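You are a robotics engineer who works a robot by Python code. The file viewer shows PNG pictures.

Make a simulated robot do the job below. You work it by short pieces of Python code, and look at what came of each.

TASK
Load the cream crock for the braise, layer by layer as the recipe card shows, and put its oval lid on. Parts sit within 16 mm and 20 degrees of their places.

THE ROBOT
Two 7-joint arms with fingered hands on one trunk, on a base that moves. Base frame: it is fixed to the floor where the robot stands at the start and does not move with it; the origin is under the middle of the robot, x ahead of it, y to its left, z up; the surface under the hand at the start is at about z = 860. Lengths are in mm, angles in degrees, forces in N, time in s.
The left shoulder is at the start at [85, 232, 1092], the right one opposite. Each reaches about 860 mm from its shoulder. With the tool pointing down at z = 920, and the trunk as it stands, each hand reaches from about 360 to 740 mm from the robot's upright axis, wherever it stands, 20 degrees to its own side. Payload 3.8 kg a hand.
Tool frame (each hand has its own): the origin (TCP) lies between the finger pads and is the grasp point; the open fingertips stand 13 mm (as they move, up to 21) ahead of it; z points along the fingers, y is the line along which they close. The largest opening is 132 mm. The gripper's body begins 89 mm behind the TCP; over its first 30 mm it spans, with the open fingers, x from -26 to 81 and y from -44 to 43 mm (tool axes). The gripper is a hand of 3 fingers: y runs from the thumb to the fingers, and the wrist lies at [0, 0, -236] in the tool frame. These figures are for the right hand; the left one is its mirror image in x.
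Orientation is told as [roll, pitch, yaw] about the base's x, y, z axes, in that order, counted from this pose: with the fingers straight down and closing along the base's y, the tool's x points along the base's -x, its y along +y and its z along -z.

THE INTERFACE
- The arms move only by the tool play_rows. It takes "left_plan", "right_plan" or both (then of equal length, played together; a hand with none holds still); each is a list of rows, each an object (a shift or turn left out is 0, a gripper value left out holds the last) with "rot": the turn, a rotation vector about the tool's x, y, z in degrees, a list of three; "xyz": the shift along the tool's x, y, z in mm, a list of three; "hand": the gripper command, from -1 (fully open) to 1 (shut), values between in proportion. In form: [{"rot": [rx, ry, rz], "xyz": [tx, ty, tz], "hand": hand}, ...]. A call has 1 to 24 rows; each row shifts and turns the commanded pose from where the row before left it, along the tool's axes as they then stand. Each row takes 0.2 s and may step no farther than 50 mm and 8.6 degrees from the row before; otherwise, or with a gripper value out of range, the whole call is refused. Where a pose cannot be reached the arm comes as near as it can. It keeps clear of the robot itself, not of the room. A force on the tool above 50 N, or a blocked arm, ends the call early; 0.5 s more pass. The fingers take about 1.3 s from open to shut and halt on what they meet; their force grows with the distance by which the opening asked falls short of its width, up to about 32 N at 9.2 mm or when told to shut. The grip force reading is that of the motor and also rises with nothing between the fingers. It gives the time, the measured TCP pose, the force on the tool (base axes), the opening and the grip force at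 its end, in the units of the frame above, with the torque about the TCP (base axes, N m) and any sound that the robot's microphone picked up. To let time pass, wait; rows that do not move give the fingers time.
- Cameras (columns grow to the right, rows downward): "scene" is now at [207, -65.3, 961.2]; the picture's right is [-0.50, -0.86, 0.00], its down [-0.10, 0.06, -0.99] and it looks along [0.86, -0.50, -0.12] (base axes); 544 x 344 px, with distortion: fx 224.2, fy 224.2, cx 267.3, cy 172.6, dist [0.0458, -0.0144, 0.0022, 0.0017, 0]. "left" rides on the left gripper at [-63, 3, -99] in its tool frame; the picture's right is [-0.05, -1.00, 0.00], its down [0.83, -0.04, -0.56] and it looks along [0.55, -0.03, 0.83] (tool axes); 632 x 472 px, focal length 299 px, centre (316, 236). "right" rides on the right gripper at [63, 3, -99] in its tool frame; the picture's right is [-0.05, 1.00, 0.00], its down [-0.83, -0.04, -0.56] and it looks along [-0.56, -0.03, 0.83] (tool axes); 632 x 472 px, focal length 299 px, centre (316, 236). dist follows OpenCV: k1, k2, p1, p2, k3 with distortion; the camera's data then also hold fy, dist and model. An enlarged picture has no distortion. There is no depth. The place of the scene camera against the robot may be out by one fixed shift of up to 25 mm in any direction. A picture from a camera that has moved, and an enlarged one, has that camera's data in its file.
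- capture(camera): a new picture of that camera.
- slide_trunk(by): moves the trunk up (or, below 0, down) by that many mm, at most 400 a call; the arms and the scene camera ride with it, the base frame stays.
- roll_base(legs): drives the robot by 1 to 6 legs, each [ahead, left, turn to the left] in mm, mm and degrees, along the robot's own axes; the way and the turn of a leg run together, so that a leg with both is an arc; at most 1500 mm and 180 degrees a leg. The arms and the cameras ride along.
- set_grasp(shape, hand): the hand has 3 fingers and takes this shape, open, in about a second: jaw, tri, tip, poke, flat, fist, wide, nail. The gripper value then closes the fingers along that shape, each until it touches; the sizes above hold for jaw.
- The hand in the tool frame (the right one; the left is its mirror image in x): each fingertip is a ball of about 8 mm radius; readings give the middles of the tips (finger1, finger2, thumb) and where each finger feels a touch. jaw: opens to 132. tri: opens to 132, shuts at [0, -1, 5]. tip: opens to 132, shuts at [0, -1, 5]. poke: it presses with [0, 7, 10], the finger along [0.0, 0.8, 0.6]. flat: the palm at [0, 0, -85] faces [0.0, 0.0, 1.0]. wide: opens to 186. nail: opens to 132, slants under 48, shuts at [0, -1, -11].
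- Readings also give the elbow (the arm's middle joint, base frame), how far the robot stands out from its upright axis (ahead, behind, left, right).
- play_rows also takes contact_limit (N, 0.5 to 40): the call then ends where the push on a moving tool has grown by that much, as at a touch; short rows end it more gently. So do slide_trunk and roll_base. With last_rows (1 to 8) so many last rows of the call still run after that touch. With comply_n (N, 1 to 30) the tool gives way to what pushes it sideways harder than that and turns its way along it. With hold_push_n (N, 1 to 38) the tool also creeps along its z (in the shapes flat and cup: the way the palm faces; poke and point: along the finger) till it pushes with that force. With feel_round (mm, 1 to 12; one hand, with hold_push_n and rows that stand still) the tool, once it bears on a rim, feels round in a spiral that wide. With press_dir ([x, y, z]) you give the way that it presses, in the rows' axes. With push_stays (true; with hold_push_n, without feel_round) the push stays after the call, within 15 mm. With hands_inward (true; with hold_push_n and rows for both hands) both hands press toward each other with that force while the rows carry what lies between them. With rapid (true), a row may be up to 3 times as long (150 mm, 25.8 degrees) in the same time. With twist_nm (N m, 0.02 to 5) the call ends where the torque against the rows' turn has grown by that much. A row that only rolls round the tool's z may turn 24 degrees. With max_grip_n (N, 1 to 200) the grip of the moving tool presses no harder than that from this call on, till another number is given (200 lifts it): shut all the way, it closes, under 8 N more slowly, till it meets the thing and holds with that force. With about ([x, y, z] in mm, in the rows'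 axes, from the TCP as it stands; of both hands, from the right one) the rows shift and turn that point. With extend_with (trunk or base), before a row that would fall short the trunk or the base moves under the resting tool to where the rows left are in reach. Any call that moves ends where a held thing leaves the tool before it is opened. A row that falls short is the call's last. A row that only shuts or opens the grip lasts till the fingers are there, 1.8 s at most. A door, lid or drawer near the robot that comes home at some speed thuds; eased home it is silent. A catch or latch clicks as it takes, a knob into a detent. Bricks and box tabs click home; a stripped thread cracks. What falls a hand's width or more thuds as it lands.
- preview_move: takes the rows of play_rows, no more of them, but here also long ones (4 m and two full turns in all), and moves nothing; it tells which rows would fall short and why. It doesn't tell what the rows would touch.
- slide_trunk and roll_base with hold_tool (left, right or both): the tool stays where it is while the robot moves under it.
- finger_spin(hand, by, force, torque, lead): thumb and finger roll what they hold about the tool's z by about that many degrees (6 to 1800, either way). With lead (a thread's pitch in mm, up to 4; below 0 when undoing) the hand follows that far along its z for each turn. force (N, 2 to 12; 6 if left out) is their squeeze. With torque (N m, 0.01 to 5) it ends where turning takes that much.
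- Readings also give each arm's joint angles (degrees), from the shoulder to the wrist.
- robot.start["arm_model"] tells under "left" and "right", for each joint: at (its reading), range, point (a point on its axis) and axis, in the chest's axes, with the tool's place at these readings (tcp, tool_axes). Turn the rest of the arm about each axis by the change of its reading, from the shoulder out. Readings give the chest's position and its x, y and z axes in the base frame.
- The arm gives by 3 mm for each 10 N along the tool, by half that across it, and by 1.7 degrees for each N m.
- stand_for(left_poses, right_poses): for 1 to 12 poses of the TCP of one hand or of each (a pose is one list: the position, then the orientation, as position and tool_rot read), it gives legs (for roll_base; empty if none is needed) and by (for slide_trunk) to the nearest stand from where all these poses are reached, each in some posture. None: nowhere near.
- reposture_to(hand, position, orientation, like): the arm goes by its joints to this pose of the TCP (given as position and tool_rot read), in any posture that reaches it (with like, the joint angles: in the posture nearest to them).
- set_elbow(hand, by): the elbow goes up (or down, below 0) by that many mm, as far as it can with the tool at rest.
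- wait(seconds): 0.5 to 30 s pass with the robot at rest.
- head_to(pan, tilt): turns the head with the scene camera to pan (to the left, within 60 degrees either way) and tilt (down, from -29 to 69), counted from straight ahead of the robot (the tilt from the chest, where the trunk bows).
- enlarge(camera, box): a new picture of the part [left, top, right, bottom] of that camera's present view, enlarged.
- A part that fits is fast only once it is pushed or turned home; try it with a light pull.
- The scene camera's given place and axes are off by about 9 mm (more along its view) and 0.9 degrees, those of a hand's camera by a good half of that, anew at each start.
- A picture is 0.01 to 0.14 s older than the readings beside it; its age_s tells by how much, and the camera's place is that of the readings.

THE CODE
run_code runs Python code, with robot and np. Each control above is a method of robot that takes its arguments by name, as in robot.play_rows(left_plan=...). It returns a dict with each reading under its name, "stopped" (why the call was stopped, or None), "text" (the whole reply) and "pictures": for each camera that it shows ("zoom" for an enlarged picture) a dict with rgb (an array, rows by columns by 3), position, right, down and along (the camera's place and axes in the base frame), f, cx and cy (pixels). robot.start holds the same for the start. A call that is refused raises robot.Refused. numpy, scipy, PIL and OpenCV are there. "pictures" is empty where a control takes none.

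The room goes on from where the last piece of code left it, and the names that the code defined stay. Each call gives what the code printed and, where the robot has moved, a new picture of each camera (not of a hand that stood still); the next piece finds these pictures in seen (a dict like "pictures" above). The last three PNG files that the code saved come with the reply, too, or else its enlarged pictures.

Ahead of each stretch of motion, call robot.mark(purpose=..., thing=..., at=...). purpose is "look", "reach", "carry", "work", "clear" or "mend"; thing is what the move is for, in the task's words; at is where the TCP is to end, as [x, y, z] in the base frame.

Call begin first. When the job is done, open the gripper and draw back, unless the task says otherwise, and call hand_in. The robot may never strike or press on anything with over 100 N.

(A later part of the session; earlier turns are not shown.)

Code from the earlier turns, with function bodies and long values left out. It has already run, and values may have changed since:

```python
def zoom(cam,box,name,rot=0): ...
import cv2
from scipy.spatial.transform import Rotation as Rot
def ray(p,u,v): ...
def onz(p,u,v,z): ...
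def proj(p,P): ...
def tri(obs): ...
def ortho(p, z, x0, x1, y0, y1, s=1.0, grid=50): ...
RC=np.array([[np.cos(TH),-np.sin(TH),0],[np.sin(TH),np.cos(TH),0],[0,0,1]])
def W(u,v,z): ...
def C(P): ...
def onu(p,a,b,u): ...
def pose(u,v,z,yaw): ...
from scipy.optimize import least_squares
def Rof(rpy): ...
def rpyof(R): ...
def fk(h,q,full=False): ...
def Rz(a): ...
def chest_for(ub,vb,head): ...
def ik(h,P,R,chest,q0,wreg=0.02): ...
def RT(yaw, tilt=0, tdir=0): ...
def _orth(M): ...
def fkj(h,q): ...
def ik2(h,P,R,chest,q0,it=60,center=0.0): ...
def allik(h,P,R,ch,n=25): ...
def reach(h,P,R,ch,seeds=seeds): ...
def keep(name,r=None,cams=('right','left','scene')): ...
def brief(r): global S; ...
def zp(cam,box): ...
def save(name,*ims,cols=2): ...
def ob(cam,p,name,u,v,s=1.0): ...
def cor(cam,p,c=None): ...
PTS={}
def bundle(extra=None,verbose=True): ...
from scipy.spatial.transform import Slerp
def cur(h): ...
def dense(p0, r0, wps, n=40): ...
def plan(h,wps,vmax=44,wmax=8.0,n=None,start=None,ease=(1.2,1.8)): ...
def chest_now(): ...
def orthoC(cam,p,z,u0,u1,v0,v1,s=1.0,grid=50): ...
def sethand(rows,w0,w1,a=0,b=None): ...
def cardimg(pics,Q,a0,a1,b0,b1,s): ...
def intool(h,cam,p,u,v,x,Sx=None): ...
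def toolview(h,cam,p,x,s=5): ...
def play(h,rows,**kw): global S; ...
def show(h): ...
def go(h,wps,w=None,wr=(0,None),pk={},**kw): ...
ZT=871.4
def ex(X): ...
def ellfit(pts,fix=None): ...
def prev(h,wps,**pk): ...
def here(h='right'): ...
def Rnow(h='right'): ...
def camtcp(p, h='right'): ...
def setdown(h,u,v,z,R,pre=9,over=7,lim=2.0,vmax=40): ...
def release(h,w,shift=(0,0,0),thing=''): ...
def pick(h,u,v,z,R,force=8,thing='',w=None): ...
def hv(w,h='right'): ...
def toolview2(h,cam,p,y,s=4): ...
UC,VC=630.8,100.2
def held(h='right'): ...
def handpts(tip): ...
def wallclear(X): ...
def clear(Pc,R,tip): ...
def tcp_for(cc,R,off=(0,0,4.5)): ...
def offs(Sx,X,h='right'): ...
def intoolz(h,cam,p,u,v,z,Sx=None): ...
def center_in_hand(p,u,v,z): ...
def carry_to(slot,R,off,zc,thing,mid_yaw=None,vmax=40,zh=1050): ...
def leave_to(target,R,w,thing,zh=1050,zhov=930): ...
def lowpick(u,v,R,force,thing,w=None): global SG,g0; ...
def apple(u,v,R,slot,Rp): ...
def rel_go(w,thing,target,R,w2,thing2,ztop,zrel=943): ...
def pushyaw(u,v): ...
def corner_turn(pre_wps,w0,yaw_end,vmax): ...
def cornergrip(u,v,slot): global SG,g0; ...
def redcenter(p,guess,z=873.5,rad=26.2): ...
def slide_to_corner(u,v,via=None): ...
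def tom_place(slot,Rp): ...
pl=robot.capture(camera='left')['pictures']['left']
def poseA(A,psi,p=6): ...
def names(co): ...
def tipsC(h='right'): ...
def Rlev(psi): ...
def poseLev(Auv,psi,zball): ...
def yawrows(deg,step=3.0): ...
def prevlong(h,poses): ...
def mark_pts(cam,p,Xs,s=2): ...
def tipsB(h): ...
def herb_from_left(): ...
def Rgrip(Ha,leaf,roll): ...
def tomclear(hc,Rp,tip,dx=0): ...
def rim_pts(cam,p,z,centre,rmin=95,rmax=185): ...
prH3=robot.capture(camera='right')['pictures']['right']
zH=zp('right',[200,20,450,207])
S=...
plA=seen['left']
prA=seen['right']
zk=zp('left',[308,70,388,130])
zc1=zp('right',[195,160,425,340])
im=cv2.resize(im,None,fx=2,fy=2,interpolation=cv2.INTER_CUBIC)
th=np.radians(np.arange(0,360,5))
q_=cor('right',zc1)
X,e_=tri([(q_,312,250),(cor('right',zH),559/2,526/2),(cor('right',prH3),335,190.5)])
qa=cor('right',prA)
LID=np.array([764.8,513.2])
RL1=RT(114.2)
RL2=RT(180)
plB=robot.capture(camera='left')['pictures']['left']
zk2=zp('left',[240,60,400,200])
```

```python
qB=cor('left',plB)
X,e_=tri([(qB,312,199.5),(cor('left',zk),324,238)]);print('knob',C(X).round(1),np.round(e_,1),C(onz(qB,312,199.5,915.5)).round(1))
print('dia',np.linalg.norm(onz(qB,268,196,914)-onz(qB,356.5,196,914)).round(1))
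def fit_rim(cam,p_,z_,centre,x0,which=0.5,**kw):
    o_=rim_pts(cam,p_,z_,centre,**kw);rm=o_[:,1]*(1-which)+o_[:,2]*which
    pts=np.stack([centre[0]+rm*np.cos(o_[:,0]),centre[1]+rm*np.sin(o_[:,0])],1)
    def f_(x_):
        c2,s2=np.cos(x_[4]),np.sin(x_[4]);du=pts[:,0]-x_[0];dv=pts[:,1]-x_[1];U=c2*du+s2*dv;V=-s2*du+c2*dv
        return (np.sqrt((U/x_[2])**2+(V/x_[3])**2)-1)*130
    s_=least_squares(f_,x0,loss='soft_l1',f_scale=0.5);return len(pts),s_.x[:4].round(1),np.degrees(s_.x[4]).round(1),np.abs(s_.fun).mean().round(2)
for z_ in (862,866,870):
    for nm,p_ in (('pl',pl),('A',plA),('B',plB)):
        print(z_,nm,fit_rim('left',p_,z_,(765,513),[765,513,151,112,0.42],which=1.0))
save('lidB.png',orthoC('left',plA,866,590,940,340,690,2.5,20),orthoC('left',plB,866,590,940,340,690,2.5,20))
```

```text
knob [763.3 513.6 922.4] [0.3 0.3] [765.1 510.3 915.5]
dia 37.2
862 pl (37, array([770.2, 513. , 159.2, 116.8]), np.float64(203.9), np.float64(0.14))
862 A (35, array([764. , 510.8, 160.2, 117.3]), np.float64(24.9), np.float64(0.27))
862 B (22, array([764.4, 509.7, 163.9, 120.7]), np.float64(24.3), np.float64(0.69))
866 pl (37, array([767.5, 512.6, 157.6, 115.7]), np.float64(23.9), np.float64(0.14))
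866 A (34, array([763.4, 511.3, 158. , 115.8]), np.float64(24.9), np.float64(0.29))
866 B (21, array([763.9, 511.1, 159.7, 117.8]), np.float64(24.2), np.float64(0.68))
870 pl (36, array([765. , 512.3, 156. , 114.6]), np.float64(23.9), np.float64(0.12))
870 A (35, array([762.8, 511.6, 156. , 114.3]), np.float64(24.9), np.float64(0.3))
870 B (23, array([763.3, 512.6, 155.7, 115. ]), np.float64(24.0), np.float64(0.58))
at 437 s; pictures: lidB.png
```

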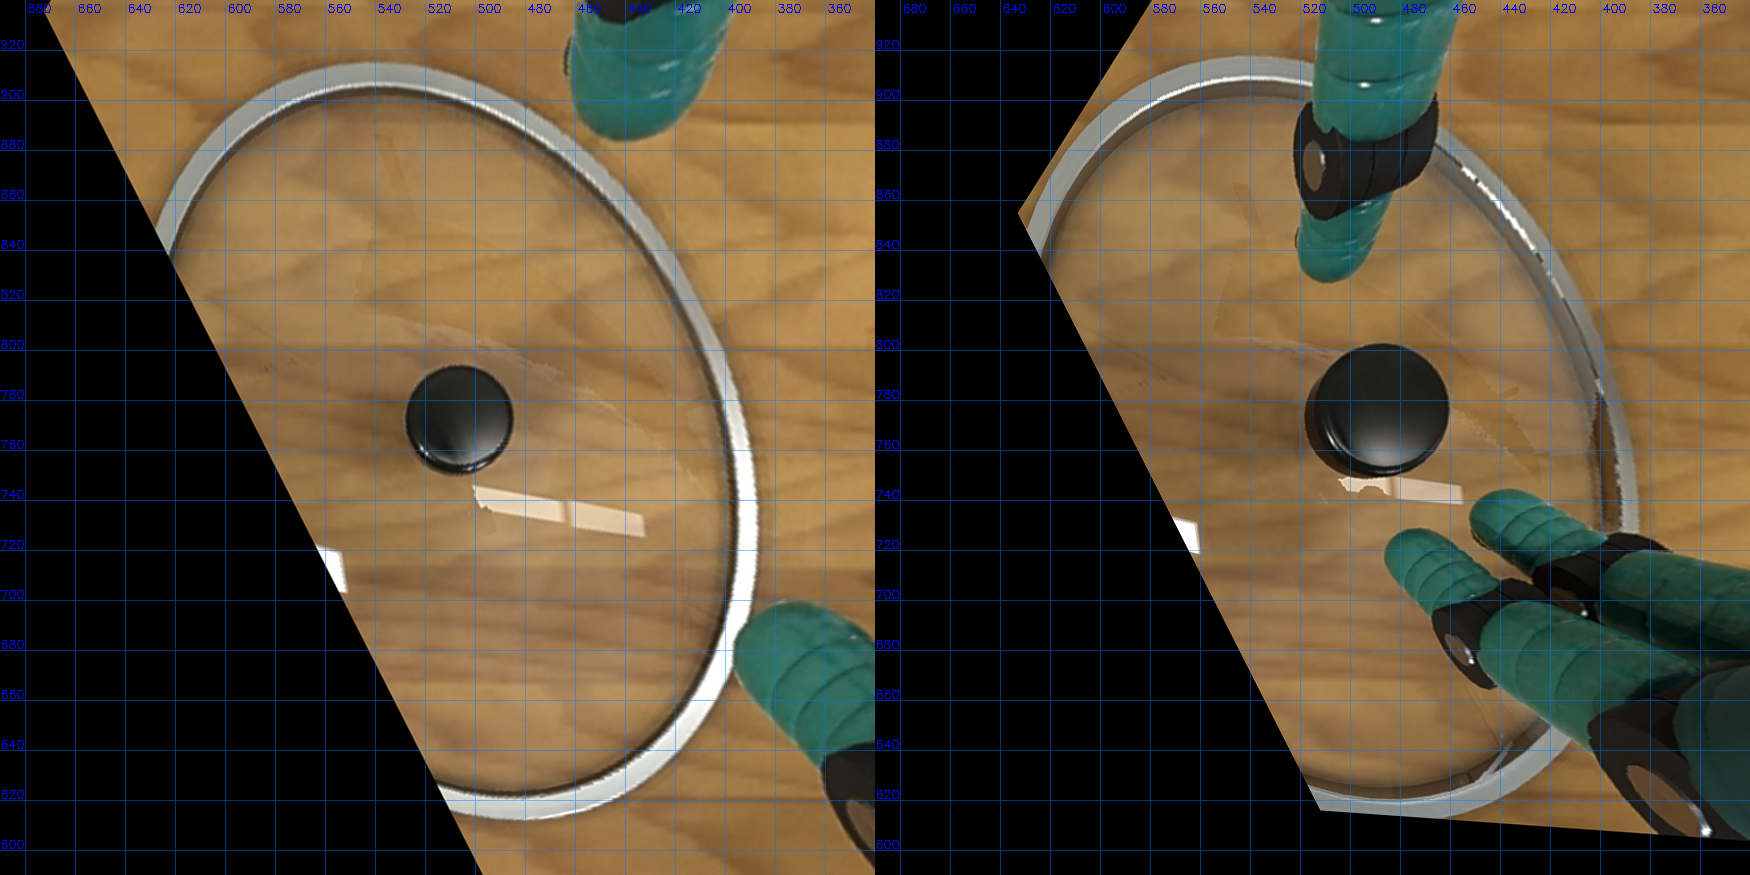

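```python
LID=np.array([764.0,513.0]);RL1=RT(114.3)
rows,_,_=plan('left',[(W(*LID,912),RL1)],vmax=8,ease=(1,1.5))
for r_ in rows: r_['hand']=hv(52,'left')
play('left',rows)
if not S['stopped']: go('left',[(W(*LID,896),RL1)],pk=dict(vmax=3,ease=(0,0)),contact_limit=2)
print(S['left_fingertips'],S.get('left_touch'),tipsC('left'))
zk3=zp('left',[190,130,450,324]);save('zk.png',zk3)
```

```text
t 438.1 stop: None | C [764.5 512.8 913. ] rpyC [ 0.000e+00 -1.000e-01  1.145e+02] F [ 0.8 -0.   0. ] w 50.9 gf 0.1 q [132.0, 75.0, -105.0, 82.0, -68.0, 81.0, 55.0] {}
t 439.7 stop: stopped in row 6 (left hand): the force on the tool changed by as much as was asked; the commanded pose now lies on the row's line, as far along as the tool got | C [763.1 513.4 902.4] rpyC [ 1.000e-01 -1.000e-01  1.145e+02] F [-0.   0.3  1.1] w 51.4 gf 0.1 q [130.0, 75.0, -105.0, 83.0, -69.0, 80.0, 55.0] {'left_touch': [None, [7.0, 33.0, 14.3], None]}
[[-12.0, 33.2, 5.1], [13.0, 34.1, 4.6], [0.3, -35.0, 3.9]] [None, [7.0, 33.0, 14.3], None] [array([727.9, 510.5, 897.4]), array([737.5, 487.4, 897.8]), array([795.1, 527.6, 898.4])]
at 440 s; pictures: scene, left, zk.png
```

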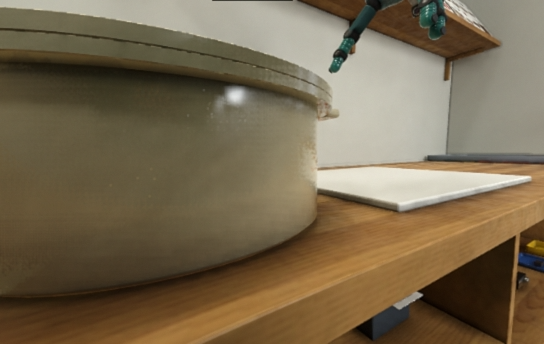

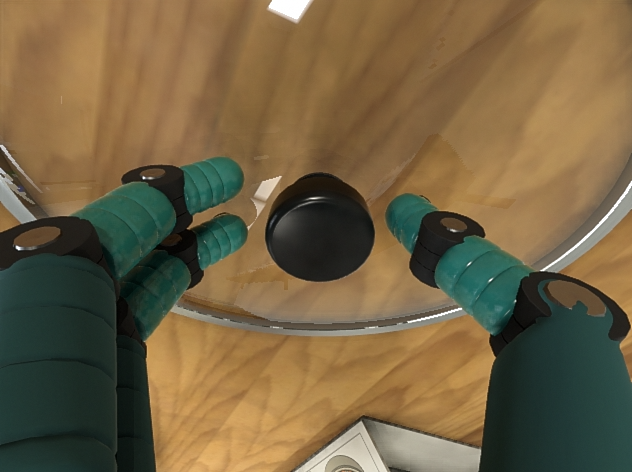

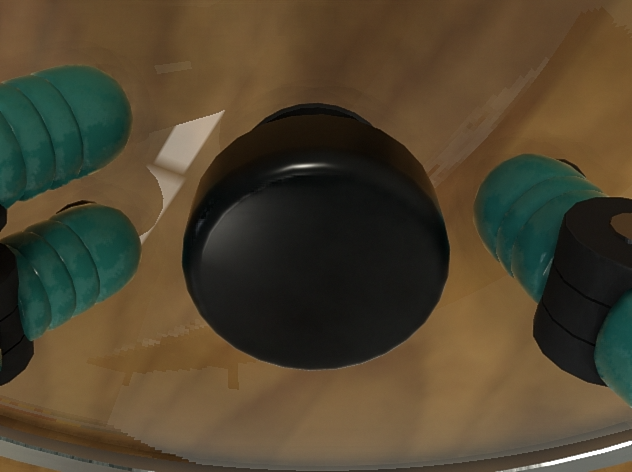

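```python
plC=seen['left'];Pl=np.array(S['left_position']);Rl_=Rnow('left')
q_=cor('left',zk3);print([proj(q_,X).round() for X in tipsB('left')])
# ball centres read from the zoom
for t_,uv in zip(S['left_fingertips'],[(80,117),(96,250),(524,203)]):
    print(t_,intoolz('left','left',zk3,uv[0],uv[1],t_[2]).round(1))
for z_ in (-14,-17,-20):
    a_=intoolz('left','left',zk3,316,368,z_);b_=intoolz('left','left',zk3,316,152,z_);l_=intoolz('left','left',zk3,183,255,z_);r_=intoolz('left','left',zk3,450,255,z_)
    print(z_,'x',a_[0].round(1),b_[0].round(1),'y',l_[1].round(1),r_[1].round(1))
print('base ring',intoolz('left','left',zk3,316,103,13).round(1),'head lower edge',[intoolz('left','left',zk3,316,112,z_).round(1) for z_ in (-8,-5,-2)])
```

```text
[array([ 92., 102.]), array([104., 244.]), array([529., 198.])]
[-12.0, 33.2, 5.1] [-9.6 35.3  5.1]
[13.0, 34.1, 4.6] [14.4 35.5  4.6]
[0.3, -35.0, 3.9] [  1.2 -34.5   3.9]
-14 x 22.0 -15.0 y 17.7 -19.3
-17 x 19.2 -16.5 y 17.2 -18.5
-20 x 16.4 -17.9 y 16.7 -17.7
base ring [-10.3  -0.4  13. ] head lower edge [array([-17.8,   0.3,  -8. ]), array([-16.5,   0.2,  -5. ]), array([-15.2,   0. ,  -2. ])]
at 440 s; pictures: none, as the robot has not moved
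```

```python
play('left',[{'xyz':[0,-1.0,-1.5]},{'hand':1.0},{'hand':1.0}],max_grip_n=24)
print(S['left_fingertips'],S.get('left_touch'),S.get('left_mean force'))
SL0=dict(S)
if held('left'):
    c_=here('left');robot.mark(purpose='carry',thing='oval lid',at=list(W(UC,VC,1025)))
    rows,_,_=plan('left',[(W(c_[0],c_[1],c_[2]+25),Rnow('left'))],vmax=8,ease=(2,1.5))
    play('left',rows);print(S['left_fingertips'],S.get('left_touch'),S['left_torque'])
plD=robot.capture(camera='left')['pictures']['left'];zk4=zp('left',[190,130,450,324]);save('zk.png',zk4)
```

```text
t 441.6 stop: None | C [765.  513.5 903.7] rpyC [  0.3   0.2 114.5] F [-0.3 -0.8 -0.1] w 22.3 gf 24.5 q [130.0, 75.0, -105.0, 82.0, -69.0, 80.0, 55.0] {'left_touch': [[-9.1, 14.9, 4.0], [8.3, 15.3, 4.9], [0.6, -17.9, -1.7]]}
[[-12.1, 16.3, 5.8], [11.8, 15.8, 5.8], [0.1, -22.8, 4.4]] [[-9.1, 14.9, 4.0], [8.3, 15.3, 4.9], [0.6, -17.9, -1.7]] [-0.4, 0.1, 1.73]
t 442.9 stop: None | C [765.1 513.9 929. ] rpyC [2.000e-01 1.000e-01 1.145e+02] F [ 0.2 -0.1 -6.9] w 22.7 gf 24.0 q [133.0, 75.0, -104.0, 81.0, -68.0, 84.0, 54.0] {'left_touch': [[-9.3, 15.0, 0.7], [8.8, 15.2, 3.0], [-1.0, -17.7, 0.6]]}
[[-11.8, 16.4, 4.3], [12.5, 15.8, 4.5], [0.6, -21.2, 4.5]] [[-9.3, 15.0, 0.7], [8.8, 15.2, 3.0], [-1.0, -17.7, 0.6]] [-0.01, 0.03, 0.0]
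at 443 s; pictures: scene, left, zk.png
```

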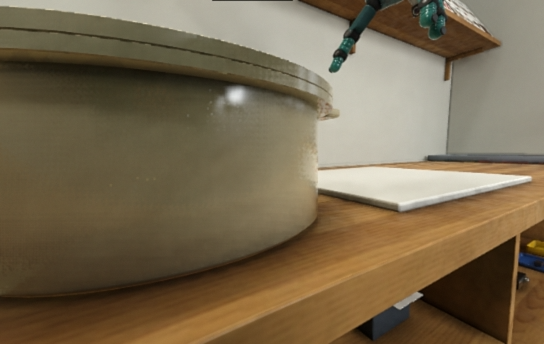

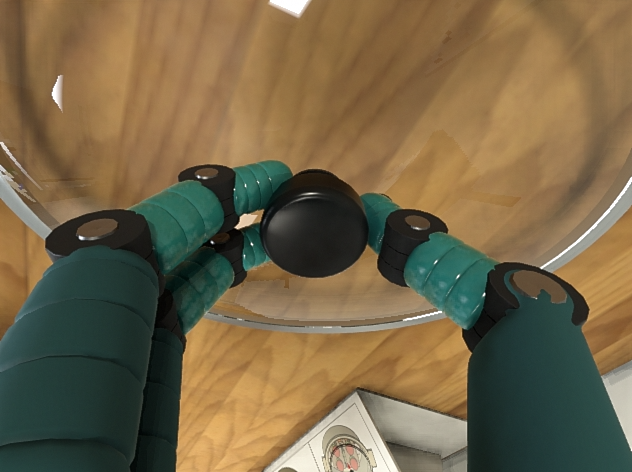

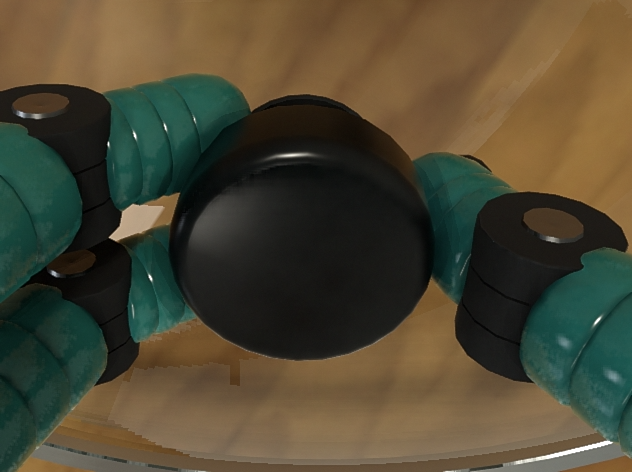

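```python
RL2=RT(180.2);sll=Slerp([0,1],Rot.from_matrix([Rnow('left'),RL2]))
wL=[(W(758,500,1066),sll(0.1).as_matrix(),45),(W(UC+12,VC+45,1066),sll(0.97).as_matrix(),35),(W(UC,VC,1056),RL2)]
rows,Pk_,Rk_=plan('left',wL,vmax=32,wmax=5.5,ease=(2,4))
print(len(rows),[(int(C(p_)[1]),int(C(p_)[2])) for p_ in Pk_])
if prev('left',wL,vmax=32,wmax=5.5,ease=(2,4)) and len(rows)<=24:
    play('left',rows);print(S['left_fingertips'],S.get('left_touch'),S['left_torque'])
    plE=robot.capture(camera='left')['pictures']['left'];prE=robot.capture(camera='right')['pictures']['right']
    zc2=zp('right',[190,170,440,380]);save('zc1.png',cv2.resize(zc2['rgb'],None,fx=2,fy=2,interpolation=cv2.INTER_CUBIC))
    save('plE.png',cv2.resize(plE['rgb'],None,fx=2,fy=2,interpolation=cv2.INTER_CUBIC))
```

```text
21 [(513, 936), (510, 959), (507, 989), (504, 1019), (495, 1048), (474, 1063), (446, 1066), (417, 1066), (388, 1066), (359, 1066), (330, 1066), (302, 1066), (273, 1066), (244, 1066), (215, 1066), (186, 1066), (157, 1065), (132, 1062), (114, 1059), (103, 1056), (100, 1056)]
t 447.5 stop: None | C [ 628.7   97.1 1053.2] rpyC [  -0.3    0.4 -179.5] F [-0.6 -0.8 -6.2] w 22.8 gf 24.4 q [159.0, 28.0, -101.0, 74.0, -45.0, 85.0, 161.0] {'left_touch': [[-8.9, 14.7, 0.5], [8.9, 14.5, 4.0], [-1.4, -18.2, 1.1]]}
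[[-11.8, 16.4, 4.3], [12.5, 15.8, 4.5], [0.6, -21.2, 4.5]] [[-8.9, 14.7, 0.5], [8.9, 14.5, 4.0], [-1.4, -18.2, 1.1]] [0.02, 0.03, 0.0]
at 448 s; pictures: scene, left, zc1.png, plE.png
```

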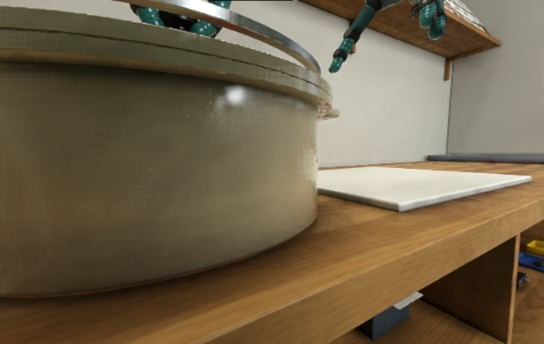

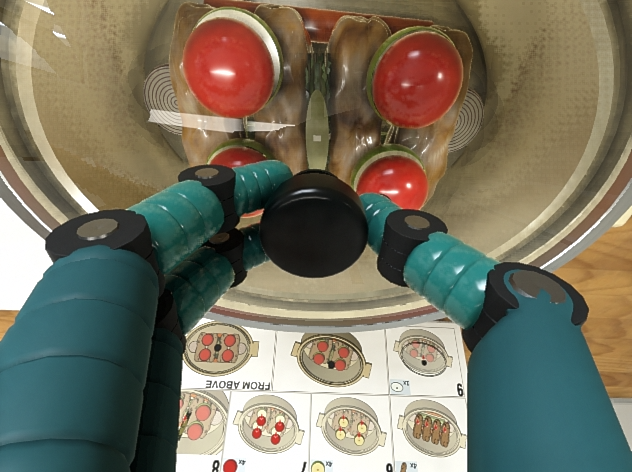

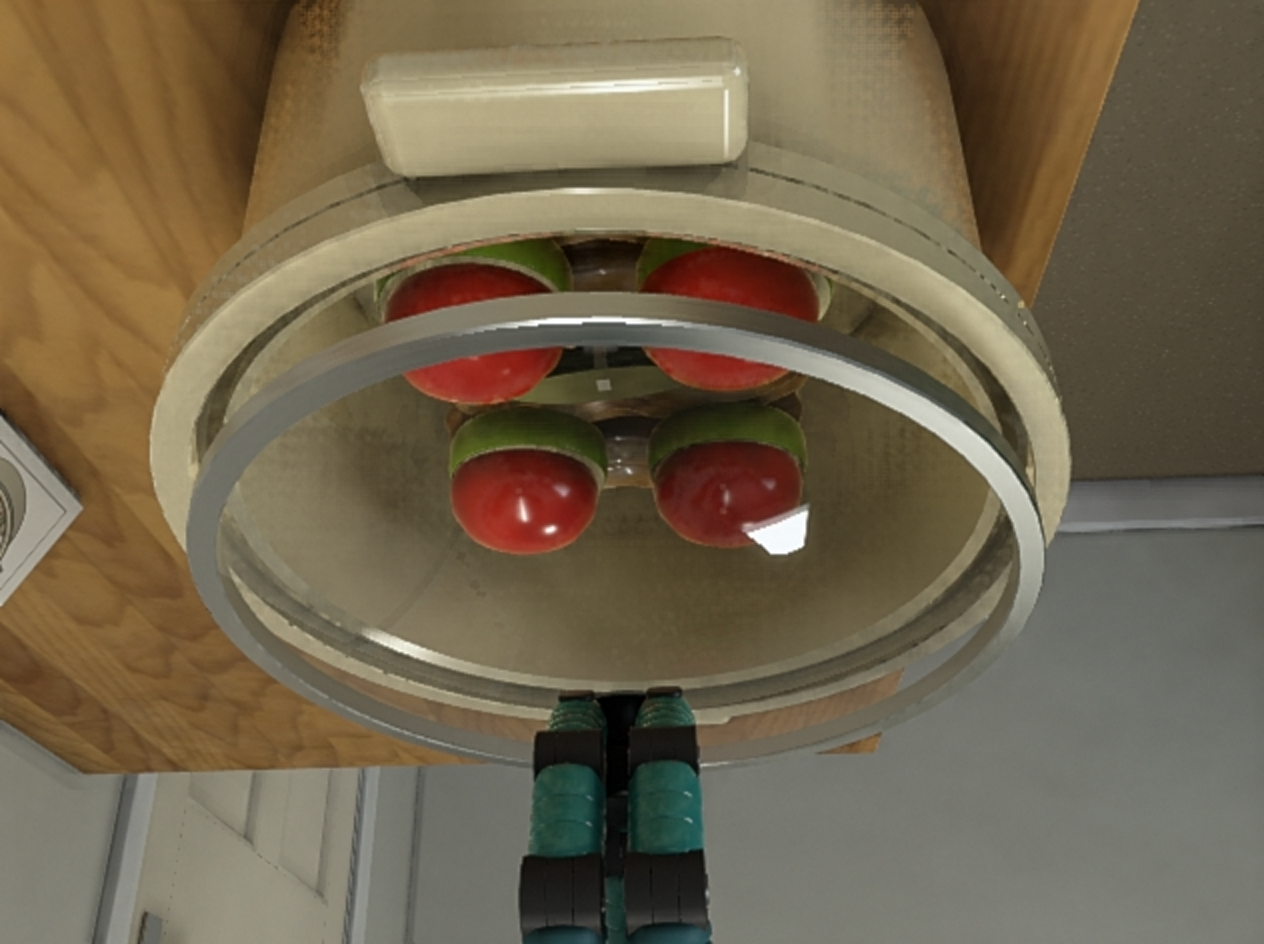

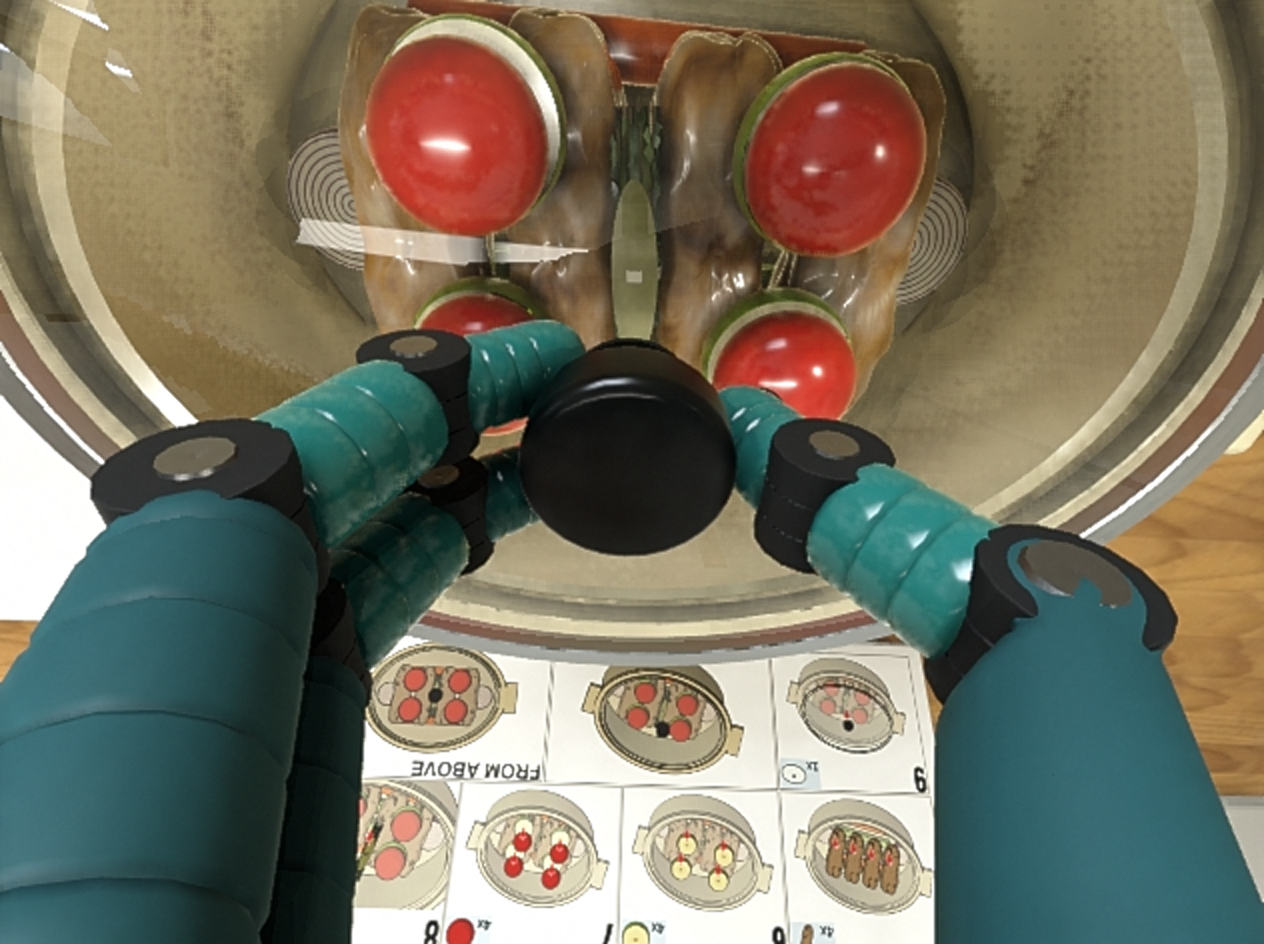

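```python
def ellpts(x_,z_,th):
    uc,vc,a_,b_,ph=x_[:5];U=b_*np.cos(th);V=a_*np.sin(th);c2,s2=np.cos(np.radians(ph)),np.sin(np.radians(ph))
    return np.stack([uc+c2*U-s2*V,vc+s2*U+c2*V,np.full_like(th,z_)],1)
def fit_px(cam,p_,px,z_,x0,fixab=False):
    Pn=np.array([C(onz(cor(cam,p_),a_,b_,z_)) for a_,b_ in px])
    def f_(x_):
        a_,b_=(x0[2],x0[3]) if fixab else (x_[2],x_[3])
        c2,s2=np.cos(np.radians(x_[4])),np.sin(np.radians(x_[4]));du=Pn[:,0]-x_[0];dv=Pn[:,1]-x_[1];U=c2*du+s2*dv;V=-s2*du+c2*dv
        g=np.sqrt((U/b_)**2+(V/a_)**2);return (g-1)*g/np.sqrt((U/b_**2)**2+(V/a_**2)**2)
    s_=least_squares(f_,x0,loss='soft_l1',f_scale=0.7);return s_.x.round(1),np.abs(s_.fun).mean().round(2)
def snap(p_,px,rad=3.0):
    # move hand-picked points to the nearest strong colour edge, across the curve
    im=cv2.GaussianBlur(p_['rgb'].astype(np.float32),(0,0),0.7);px=np.array(px,float);c0=px.mean(0);out=[]
    for i_,a_ in enumerate(px):
        t_=px[min(i_+1,len(px)-1)]-px[max(i_-1,0)];n2=np.array([-t_[1],t_[0]]);n2/=np.linalg.norm(n2)
        ss=np.arange(-rad,rad+.01,0.2);Q=a_[None]+ss[:,None]*n2-0.5
        v_=cv2.remap(im,Q[:,0].astype(np.float32)[None],Q[:,1].astype(np.float32)[None],cv2.INTER_LINEAR)[0]
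        g=np.linalg.norm(np.gradient(v_,axis=0),axis=1);out.append(a_+ss[np.argmax(g*np.exp(-(ss/rad)**2/2))]*n2)
    return out
cr_out=np.array([(640,895),(480,880),(330,835),(200,755),(120,670),(96,570),(130,470),(200,400),(330,315),(480,278),(600,269),(750,282),(900,322),(1050,400),(1140,490),(1169,580),(1140,680),(1060,770),(960,832),(800,880)][1:])/2
cr_in=np.array([(500,872),(330,820),(220,750),(155,670),(141,590),(175,495),(260,410),(380,357),(500,330),(620,322),(760,333),(900,375),(1020,440),(1100,520),(1123,600),(1100,690),(1030,772),(920,835),(780,872)])/2
lid_out=np.array([(520,760),(400,735),(300,692),(220,625),(187,545),(205,475),(270,405),(380,350),(500,322),(600,315),(720,324),(850,365),(950,415),(1025,490),(1046,560),(1020,635),(950,695),(850,738),(750,760)])/2
co=snap(zc1,cr_out);ci=snap(zc1,cr_in);lo=snap(zc2,lid_out)
for z_ in (990,993,997):
    print('crock outer',z_,fit_px('right',zc1,co,z_,[631,100,169,127,0]));print('crock inner',z_,fit_px('right',zc1,ci,z_,[631,100,157,116,0]))
for z_ in (1011,1014,1018): print('lid',z_,fit_px('right',zc2,lo,z_,[631,100,156,114.5,0]))
im=cv2.resize(zc2['rgb'],None,fx=2,fy=2,interpolation=cv2.INTER_CUBIC)
for a_ in lo: cv2.circle(im,(int(2*a_[0]),int(2*a_[1])),2,(255,0,0),-1)
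im1=cv2.resize(zc1['rgb'],None,fx=2,fy=2,interpolation=cv2.INTER_CUBIC)
for a_ in co+ci: cv2.circle(im1,(int(2*a_[0]),int(2*a_[1])),2,(255,0,0),-1)
save('zc1.png',im1);save('zc2.png',im);save('oE.png',orthoC('left',plE,985,540,800,-100,300,3.0,20))
```

```text
crock outer 990 (array([ 6.322e+02,  1.056e+02,  1.736e+02,  1.280e+02, -4.000e-01]), np.float64(0.22))
crock inner 990 (array([6.320e+02, 1.057e+02, 1.594e+02, 1.185e+02, 3.000e-01]), np.float64(0.43))
crock outer 993 (array([ 6.318e+02,  9.860e+01,  1.704e+02,  1.256e+02, -4.000e-01]), np.float64(0.21))
crock inner 993 (array([6.316e+02, 9.870e+01, 1.565e+02, 1.163e+02, 3.000e-01]), np.float64(0.42))
crock outer 997 (array([ 6.312e+02,  8.930e+01,  1.661e+02,  1.224e+02, -4.000e-01]), np.float64(0.21))
crock inner 997 (array([6.310e+02, 8.940e+01, 1.525e+02, 1.133e+02, 3.000e-01]), np.float64(0.41))
lid 1011 (array([630. , 108.3, 162.4, 117.3,   2.7]), np.float64(0.98))
lid 1014 (array([629.5, 100.2, 158.9, 114.8,   2.7]), np.float64(0.96))
lid 1018 (array([629. ,  89.4, 154.3, 111.4,   2.7]), np.float64(0.93))
at 448 s; pictures: zc1.png, zc2.png, oE.png
```

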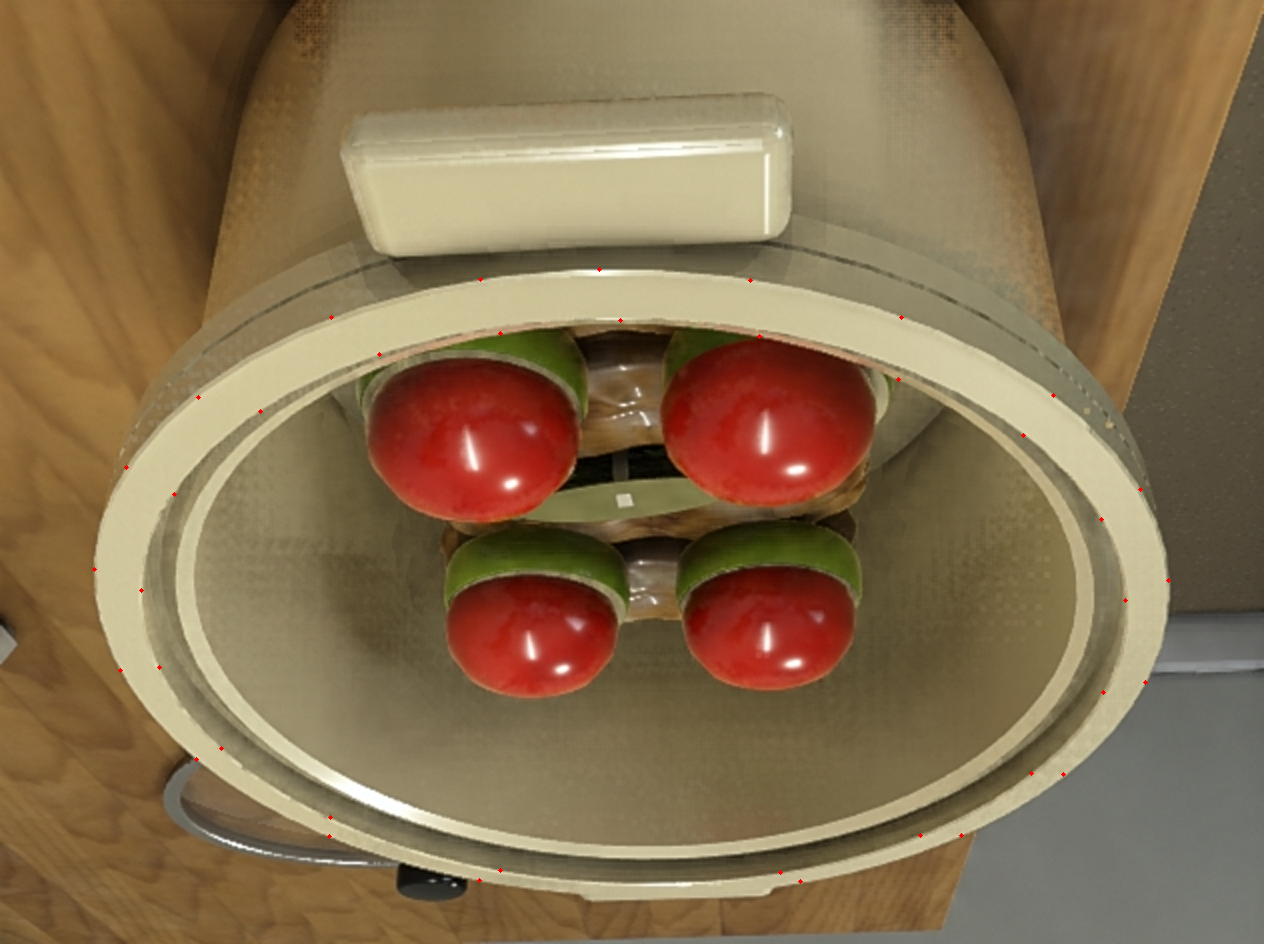

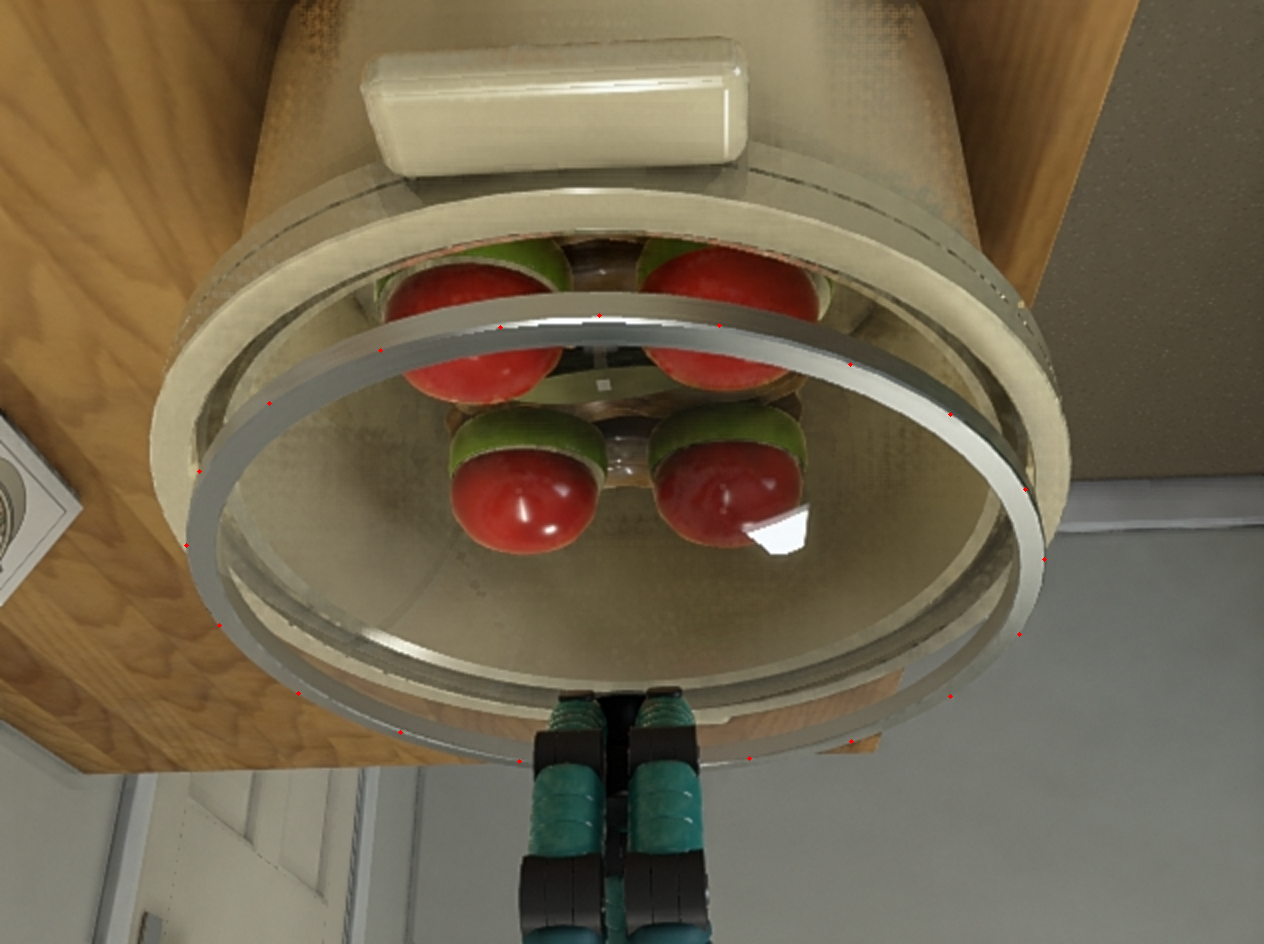

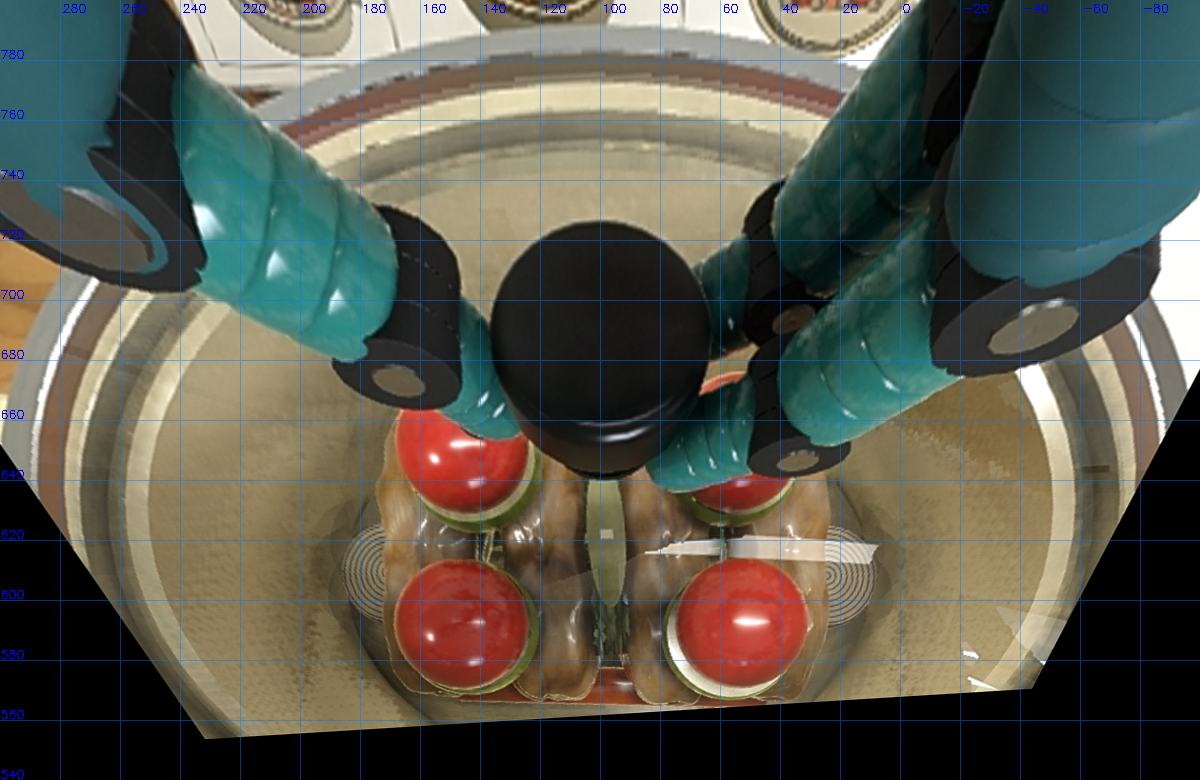

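```python
zl1=zp('left',[0,100,160,280]);zl2=zp('left',[472,120,632,300]);zl3=zp('left',[170,270,480,350])
save('zl.png',zl1,zl2);save('zl3.png',cv2.resize(zl3['rgb'],None,fx=2,fy=2,interpolation=cv2.INTER_CUBIC))
zr1=zp('right',[215,225,325,345]);zr2=zp('right',[315,225,425,345]);save('zr.png',zr1,zr2)
print(zl1['rgb'].shape,zl3['rgb'].shape,zr1['rgb'].shape)
```

```text
(472, 632, 3) (472, 632, 3) (472, 632, 3)
at 448 s; pictures: zl.png, zl3.png, zr.png
```

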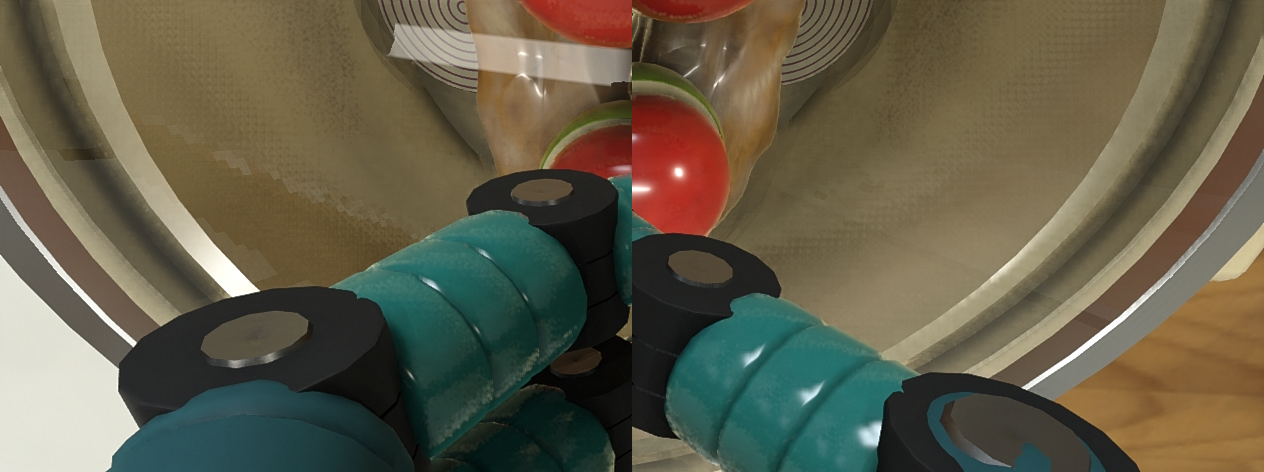

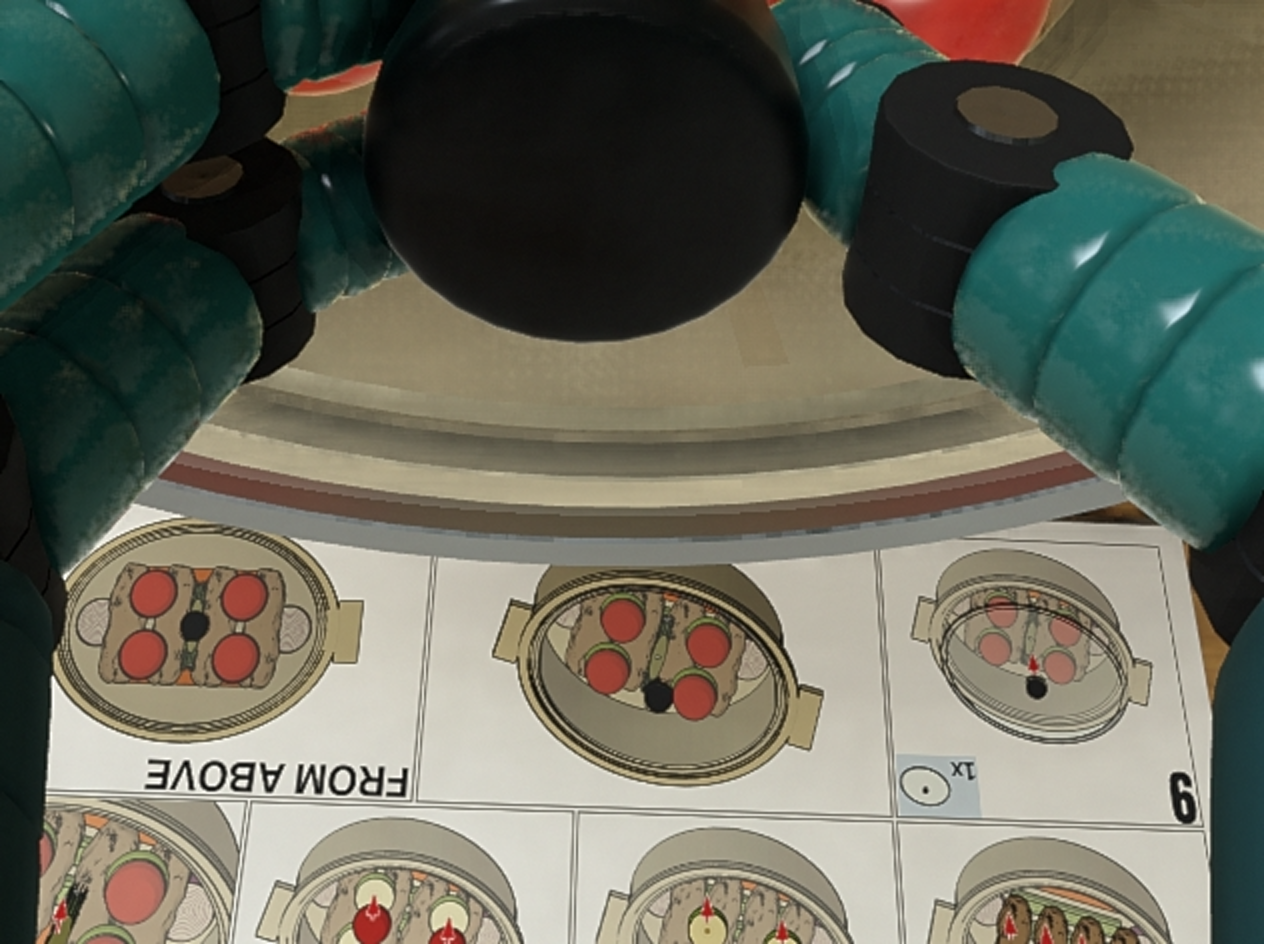

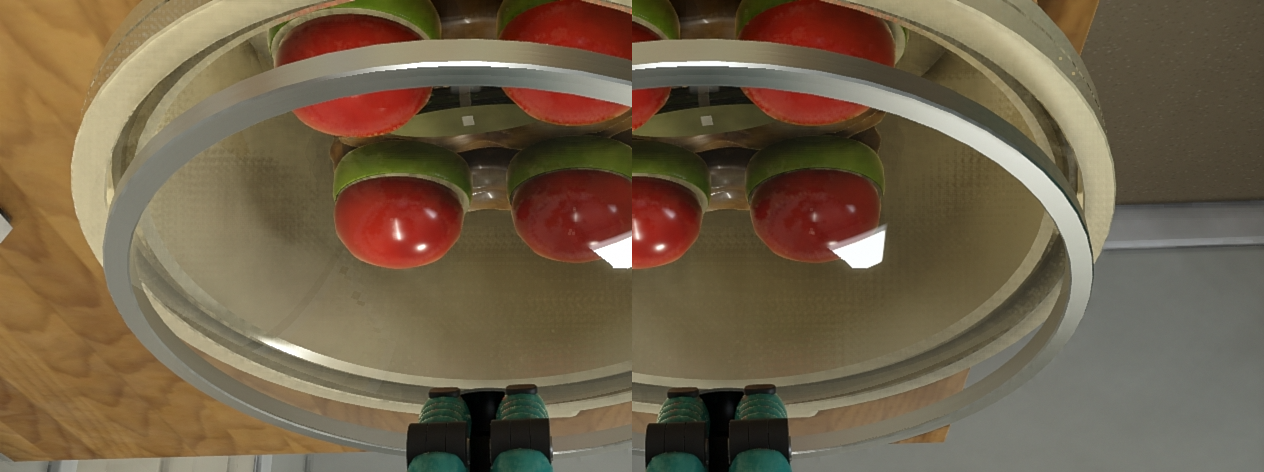

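```python
def sn(p_,px,dx=0,sc=1,rad=3): return snap(p_,[((a_-dx)/sc,b_/sc) for a_,b_ in px],rad)
LO=[('left',zl1,sn(zl1,[(3,248),(50,305),(110,368)]),'to'),
    ('left',zl2,sn(zl2,[(1260,226),(1215,278),(1140,345),(1075,395)],632),'to'),
    ('left',zl3,sn(zl3,[(140,503),(300,535),(450,556),(800,560),(950,542),(1110,506)],0,2,2),'to'),
    ('right',zr1,sn(zr1,[(150,132),(215,92),(290,60),(380,43),(460,39),(560,45)]),'bo'),
    ('right',zr1,sn(zr1,[(104,275),(115,320),(160,372),(240,418),(330,443),(400,453)]),'to'),
    ('right',zr2,sn(zr2,[(800,47),(900,72),(980,108),(1040,150),(1080,205)],632),'bo'),
    ('right',zr2,sn(zr2,[(1093,285),(1080,330),(1030,385),(950,425),(850,448)],632),'to'),
    ('right',zr1,sn(zr1,[(145,203),(200,152),(290,112),(380,92),(460,87),(560,92)]),'ti'),
    ('right',zr2,sn(zr2,[(900,118),(980,155),(1040,200),(1068,245)],632),'ti')]
def ring_res(x_,obs):
    uc,vc,zc,ph,tu,tv,a_,b_,h_,w_=x_[:10]
    Rr=Rot.from_euler('xyz',[tu,tv,ph],degrees=True).as_matrix();r_=[]
    for cam,p_,px,kind in obs:
        q_=cor(cam,p_);o_=Rr.T@(C(q_['position'])-[uc,vc,zc])
        for a2,b2 in px:
            d_=Rr.T@C(ray(q_,a2,b2));zz=-h_ if kind=='bo' else 0
            Pn=o_+d_*(zz-o_[2])/d_[2];A2,B2=(a_-w_,b_-w_) if kind=='ti' else (a_,b_)
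            g=np.hypot(Pn[0]/B2,Pn[1]/A2);nn=np.array([Pn[0]/B2**2,Pn[1]/A2**2]);e_=(g-1)*g/np.linalg.norm(nn);nn/=np.linalg.norm(nn)
            r_.append(e_*abs(d_[2])/np.sqrt(d_[2]**2+(nn@d_[:2])**2))
    return np.array(r_)
def fit_ring(obs,z0):
    f_=lambda x_:np.r_[ring_res(x_,obs)/0.5,(x_[6]-155)/2,(x_[7]-114)/2,(x_[8]-8)/3,(x_[9]-7)/3,x_[3:6]/5]
    s_=least_squares(f_,[631,100,z0,0,0,0,155,114,8,7],loss='soft_l1');sd=np.sqrt(np.diag(np.linalg.inv(s_.jac.T@s_.jac)))
    print(np.round(s_.x,1).tolist(),'\n +-',sd.round(1).tolist(),'rms',ring_res(s_.x,obs).std().round(2));return s_.x
print('u v z yaw tilt_u tilt_v a b h w')
xa=fit_ring(LO,1016);xr=fit_ring([o_ for o_ in LO if o_[0]=='right'],1016)
print(ring_res(xa,LO).round(1))
led=[(zl1,sn(zl1,[(72,30),(95,100),(140,180),(200,245),(255,288)])),(zl2,sn(zl2,[(1163,20),(1140,110),(1095,195),(1030,265),(950,325)],632)),(plE,sn(plE,[(62,10),(58,100),(70,220)],0,2,2.5)),(plE,sn(plE,[(1172,10),(1197,100),(1200,180)],0,2,2.5))]
for z_ in (982,986,990):
    Pn=np.array([C(onz(cor('left',p_),a_,b_,z_))[:2] for p_,px in led for a_,b_ in px]);print(z_,ellfit(Pn))
```

```text
u v z yaw tilt_u tilt_v a b h w
[630.6, 101.4, 1016.2, 1.8, -0.4, -0.9, 161.9, 115.4, 8.1, 6.4] 
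 +- [1.1, 1.3, 0.8, 1.6, 0.3, 0.6, 1.1, 0.6, 0.6, 0.6] rms 1.01
[629.0, 94.1, 1017.3, 3.6, 0.0, -1.0, 155.1, 113.1, 7.9, 6.5] 
 +- [2.8, 6.5, 3.0, 5.2, 0.6, 1.8, 2.0, 2.3, 0.7, 0.7] rms 0.63
[-1.1  0.1  0.5 -0.2 -0.2  0.2  1.7  0.4  0.6  0.9  1.2  1.4  1.1  0.4
 -0.2  0.1  0.2  0.2  0.1 -2.7 -1.1 -0.7 -1.7 -2.1 -3.2 -0.  -0.3 -0.3
 -0.3  0.1 -0.4  0.2  0.7  1.  -2.2 -1.4 -0.3  0.2  0.3  0.3  0.2  0.1
 -0.1  0.1  0. ]
982 (array([635.3, 100.2, 157.1, 114.3]), np.float64(-1.9), array([ 1.8,  3. ,  2.1,  0.2, -2.7, -2. , -0.6,  1.1,  0.9, -0.3,  0.7,
       -2.3, -3.3,  1.5,  0.7, -0.8]))
986 (array([633.8, 100. , 153.4, 111.6]), np.float64(-1.9), array([ 1.7,  2.9,  2.1,  0.2, -2.6, -2. , -0.5,  1.1,  0.9, -0.3,  0.7,
       -2.2, -3.2,  1.5,  0.7, -0.8]))
990 (array([632.3,  99.9, 149.6, 108.9]), np.float64(-1.9), array([ 1.7,  2.8,  2. ,  0.2, -2.6, -1.9, -0.5,  1. ,  0.8, -0.3,  0.7,
       -2.2, -3.1,  1.4,  0.7, -0.7]))
at 448 s; pictures: none, as the robot has not moved
```

```python
def ring_xyz(x_,kind,th):
    uc,vc,zc,ph,tu,tv,a_,b_,h_,w_=x_[:10];Rr=Rot.from_euler('xyz',[tu,tv,ph],degrees=True).as_matrix()
    A2,B2=(a_-w_,b_-w_) if kind=='ti' else (a_,b_)
    return (np.stack([B2*np.cos(th),A2*np.sin(th),np.full_like(th,-h_ if kind=='bo' else 0)],1)@Rr.T+[uc,vc,zc])@RC.T
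def overlay(cam,p_,x_,kinds=('to','bo','ti'),pts=(),s=2):
    im=cv2.resize(p_['rgb'],None,fx=s,fy=s,interpolation=cv2.INTER_CUBIC);th=np.radians(np.arange(0,360,3.))
    for k_,col in zip(kinds,[(255,0,0),(0,0,255),(0,200,0)]):
        for uv in proj(cor(cam,p_),ring_xyz(x_,k_,th)): cv2.circle(im,(int(s*uv[0]),int(s*uv[1])),1,col,-1)
    for a_ in pts: cv2.circle(im,(int(s*a_[0]),int(s*a_[1])),3,(255,255,0),-1)
    return im
save('ov1.png',overlay('right',zr1,xr,pts=[a_ for o_ in LO if o_[1] is zr1 for a_ in o_[2]]))
save('ov2.png',overlay('right',zr2,xr,pts=[a_ for o_ in LO if o_[1] is zr2 for a_ in o_[2]]))
save('ov3.png',overlay('left',plE,[629,98,1017,0,0,0,155.5,114,8,6.5]))
```

```text
at 448 s; pictures: ov1.png, ov2.png, ov3.png
```

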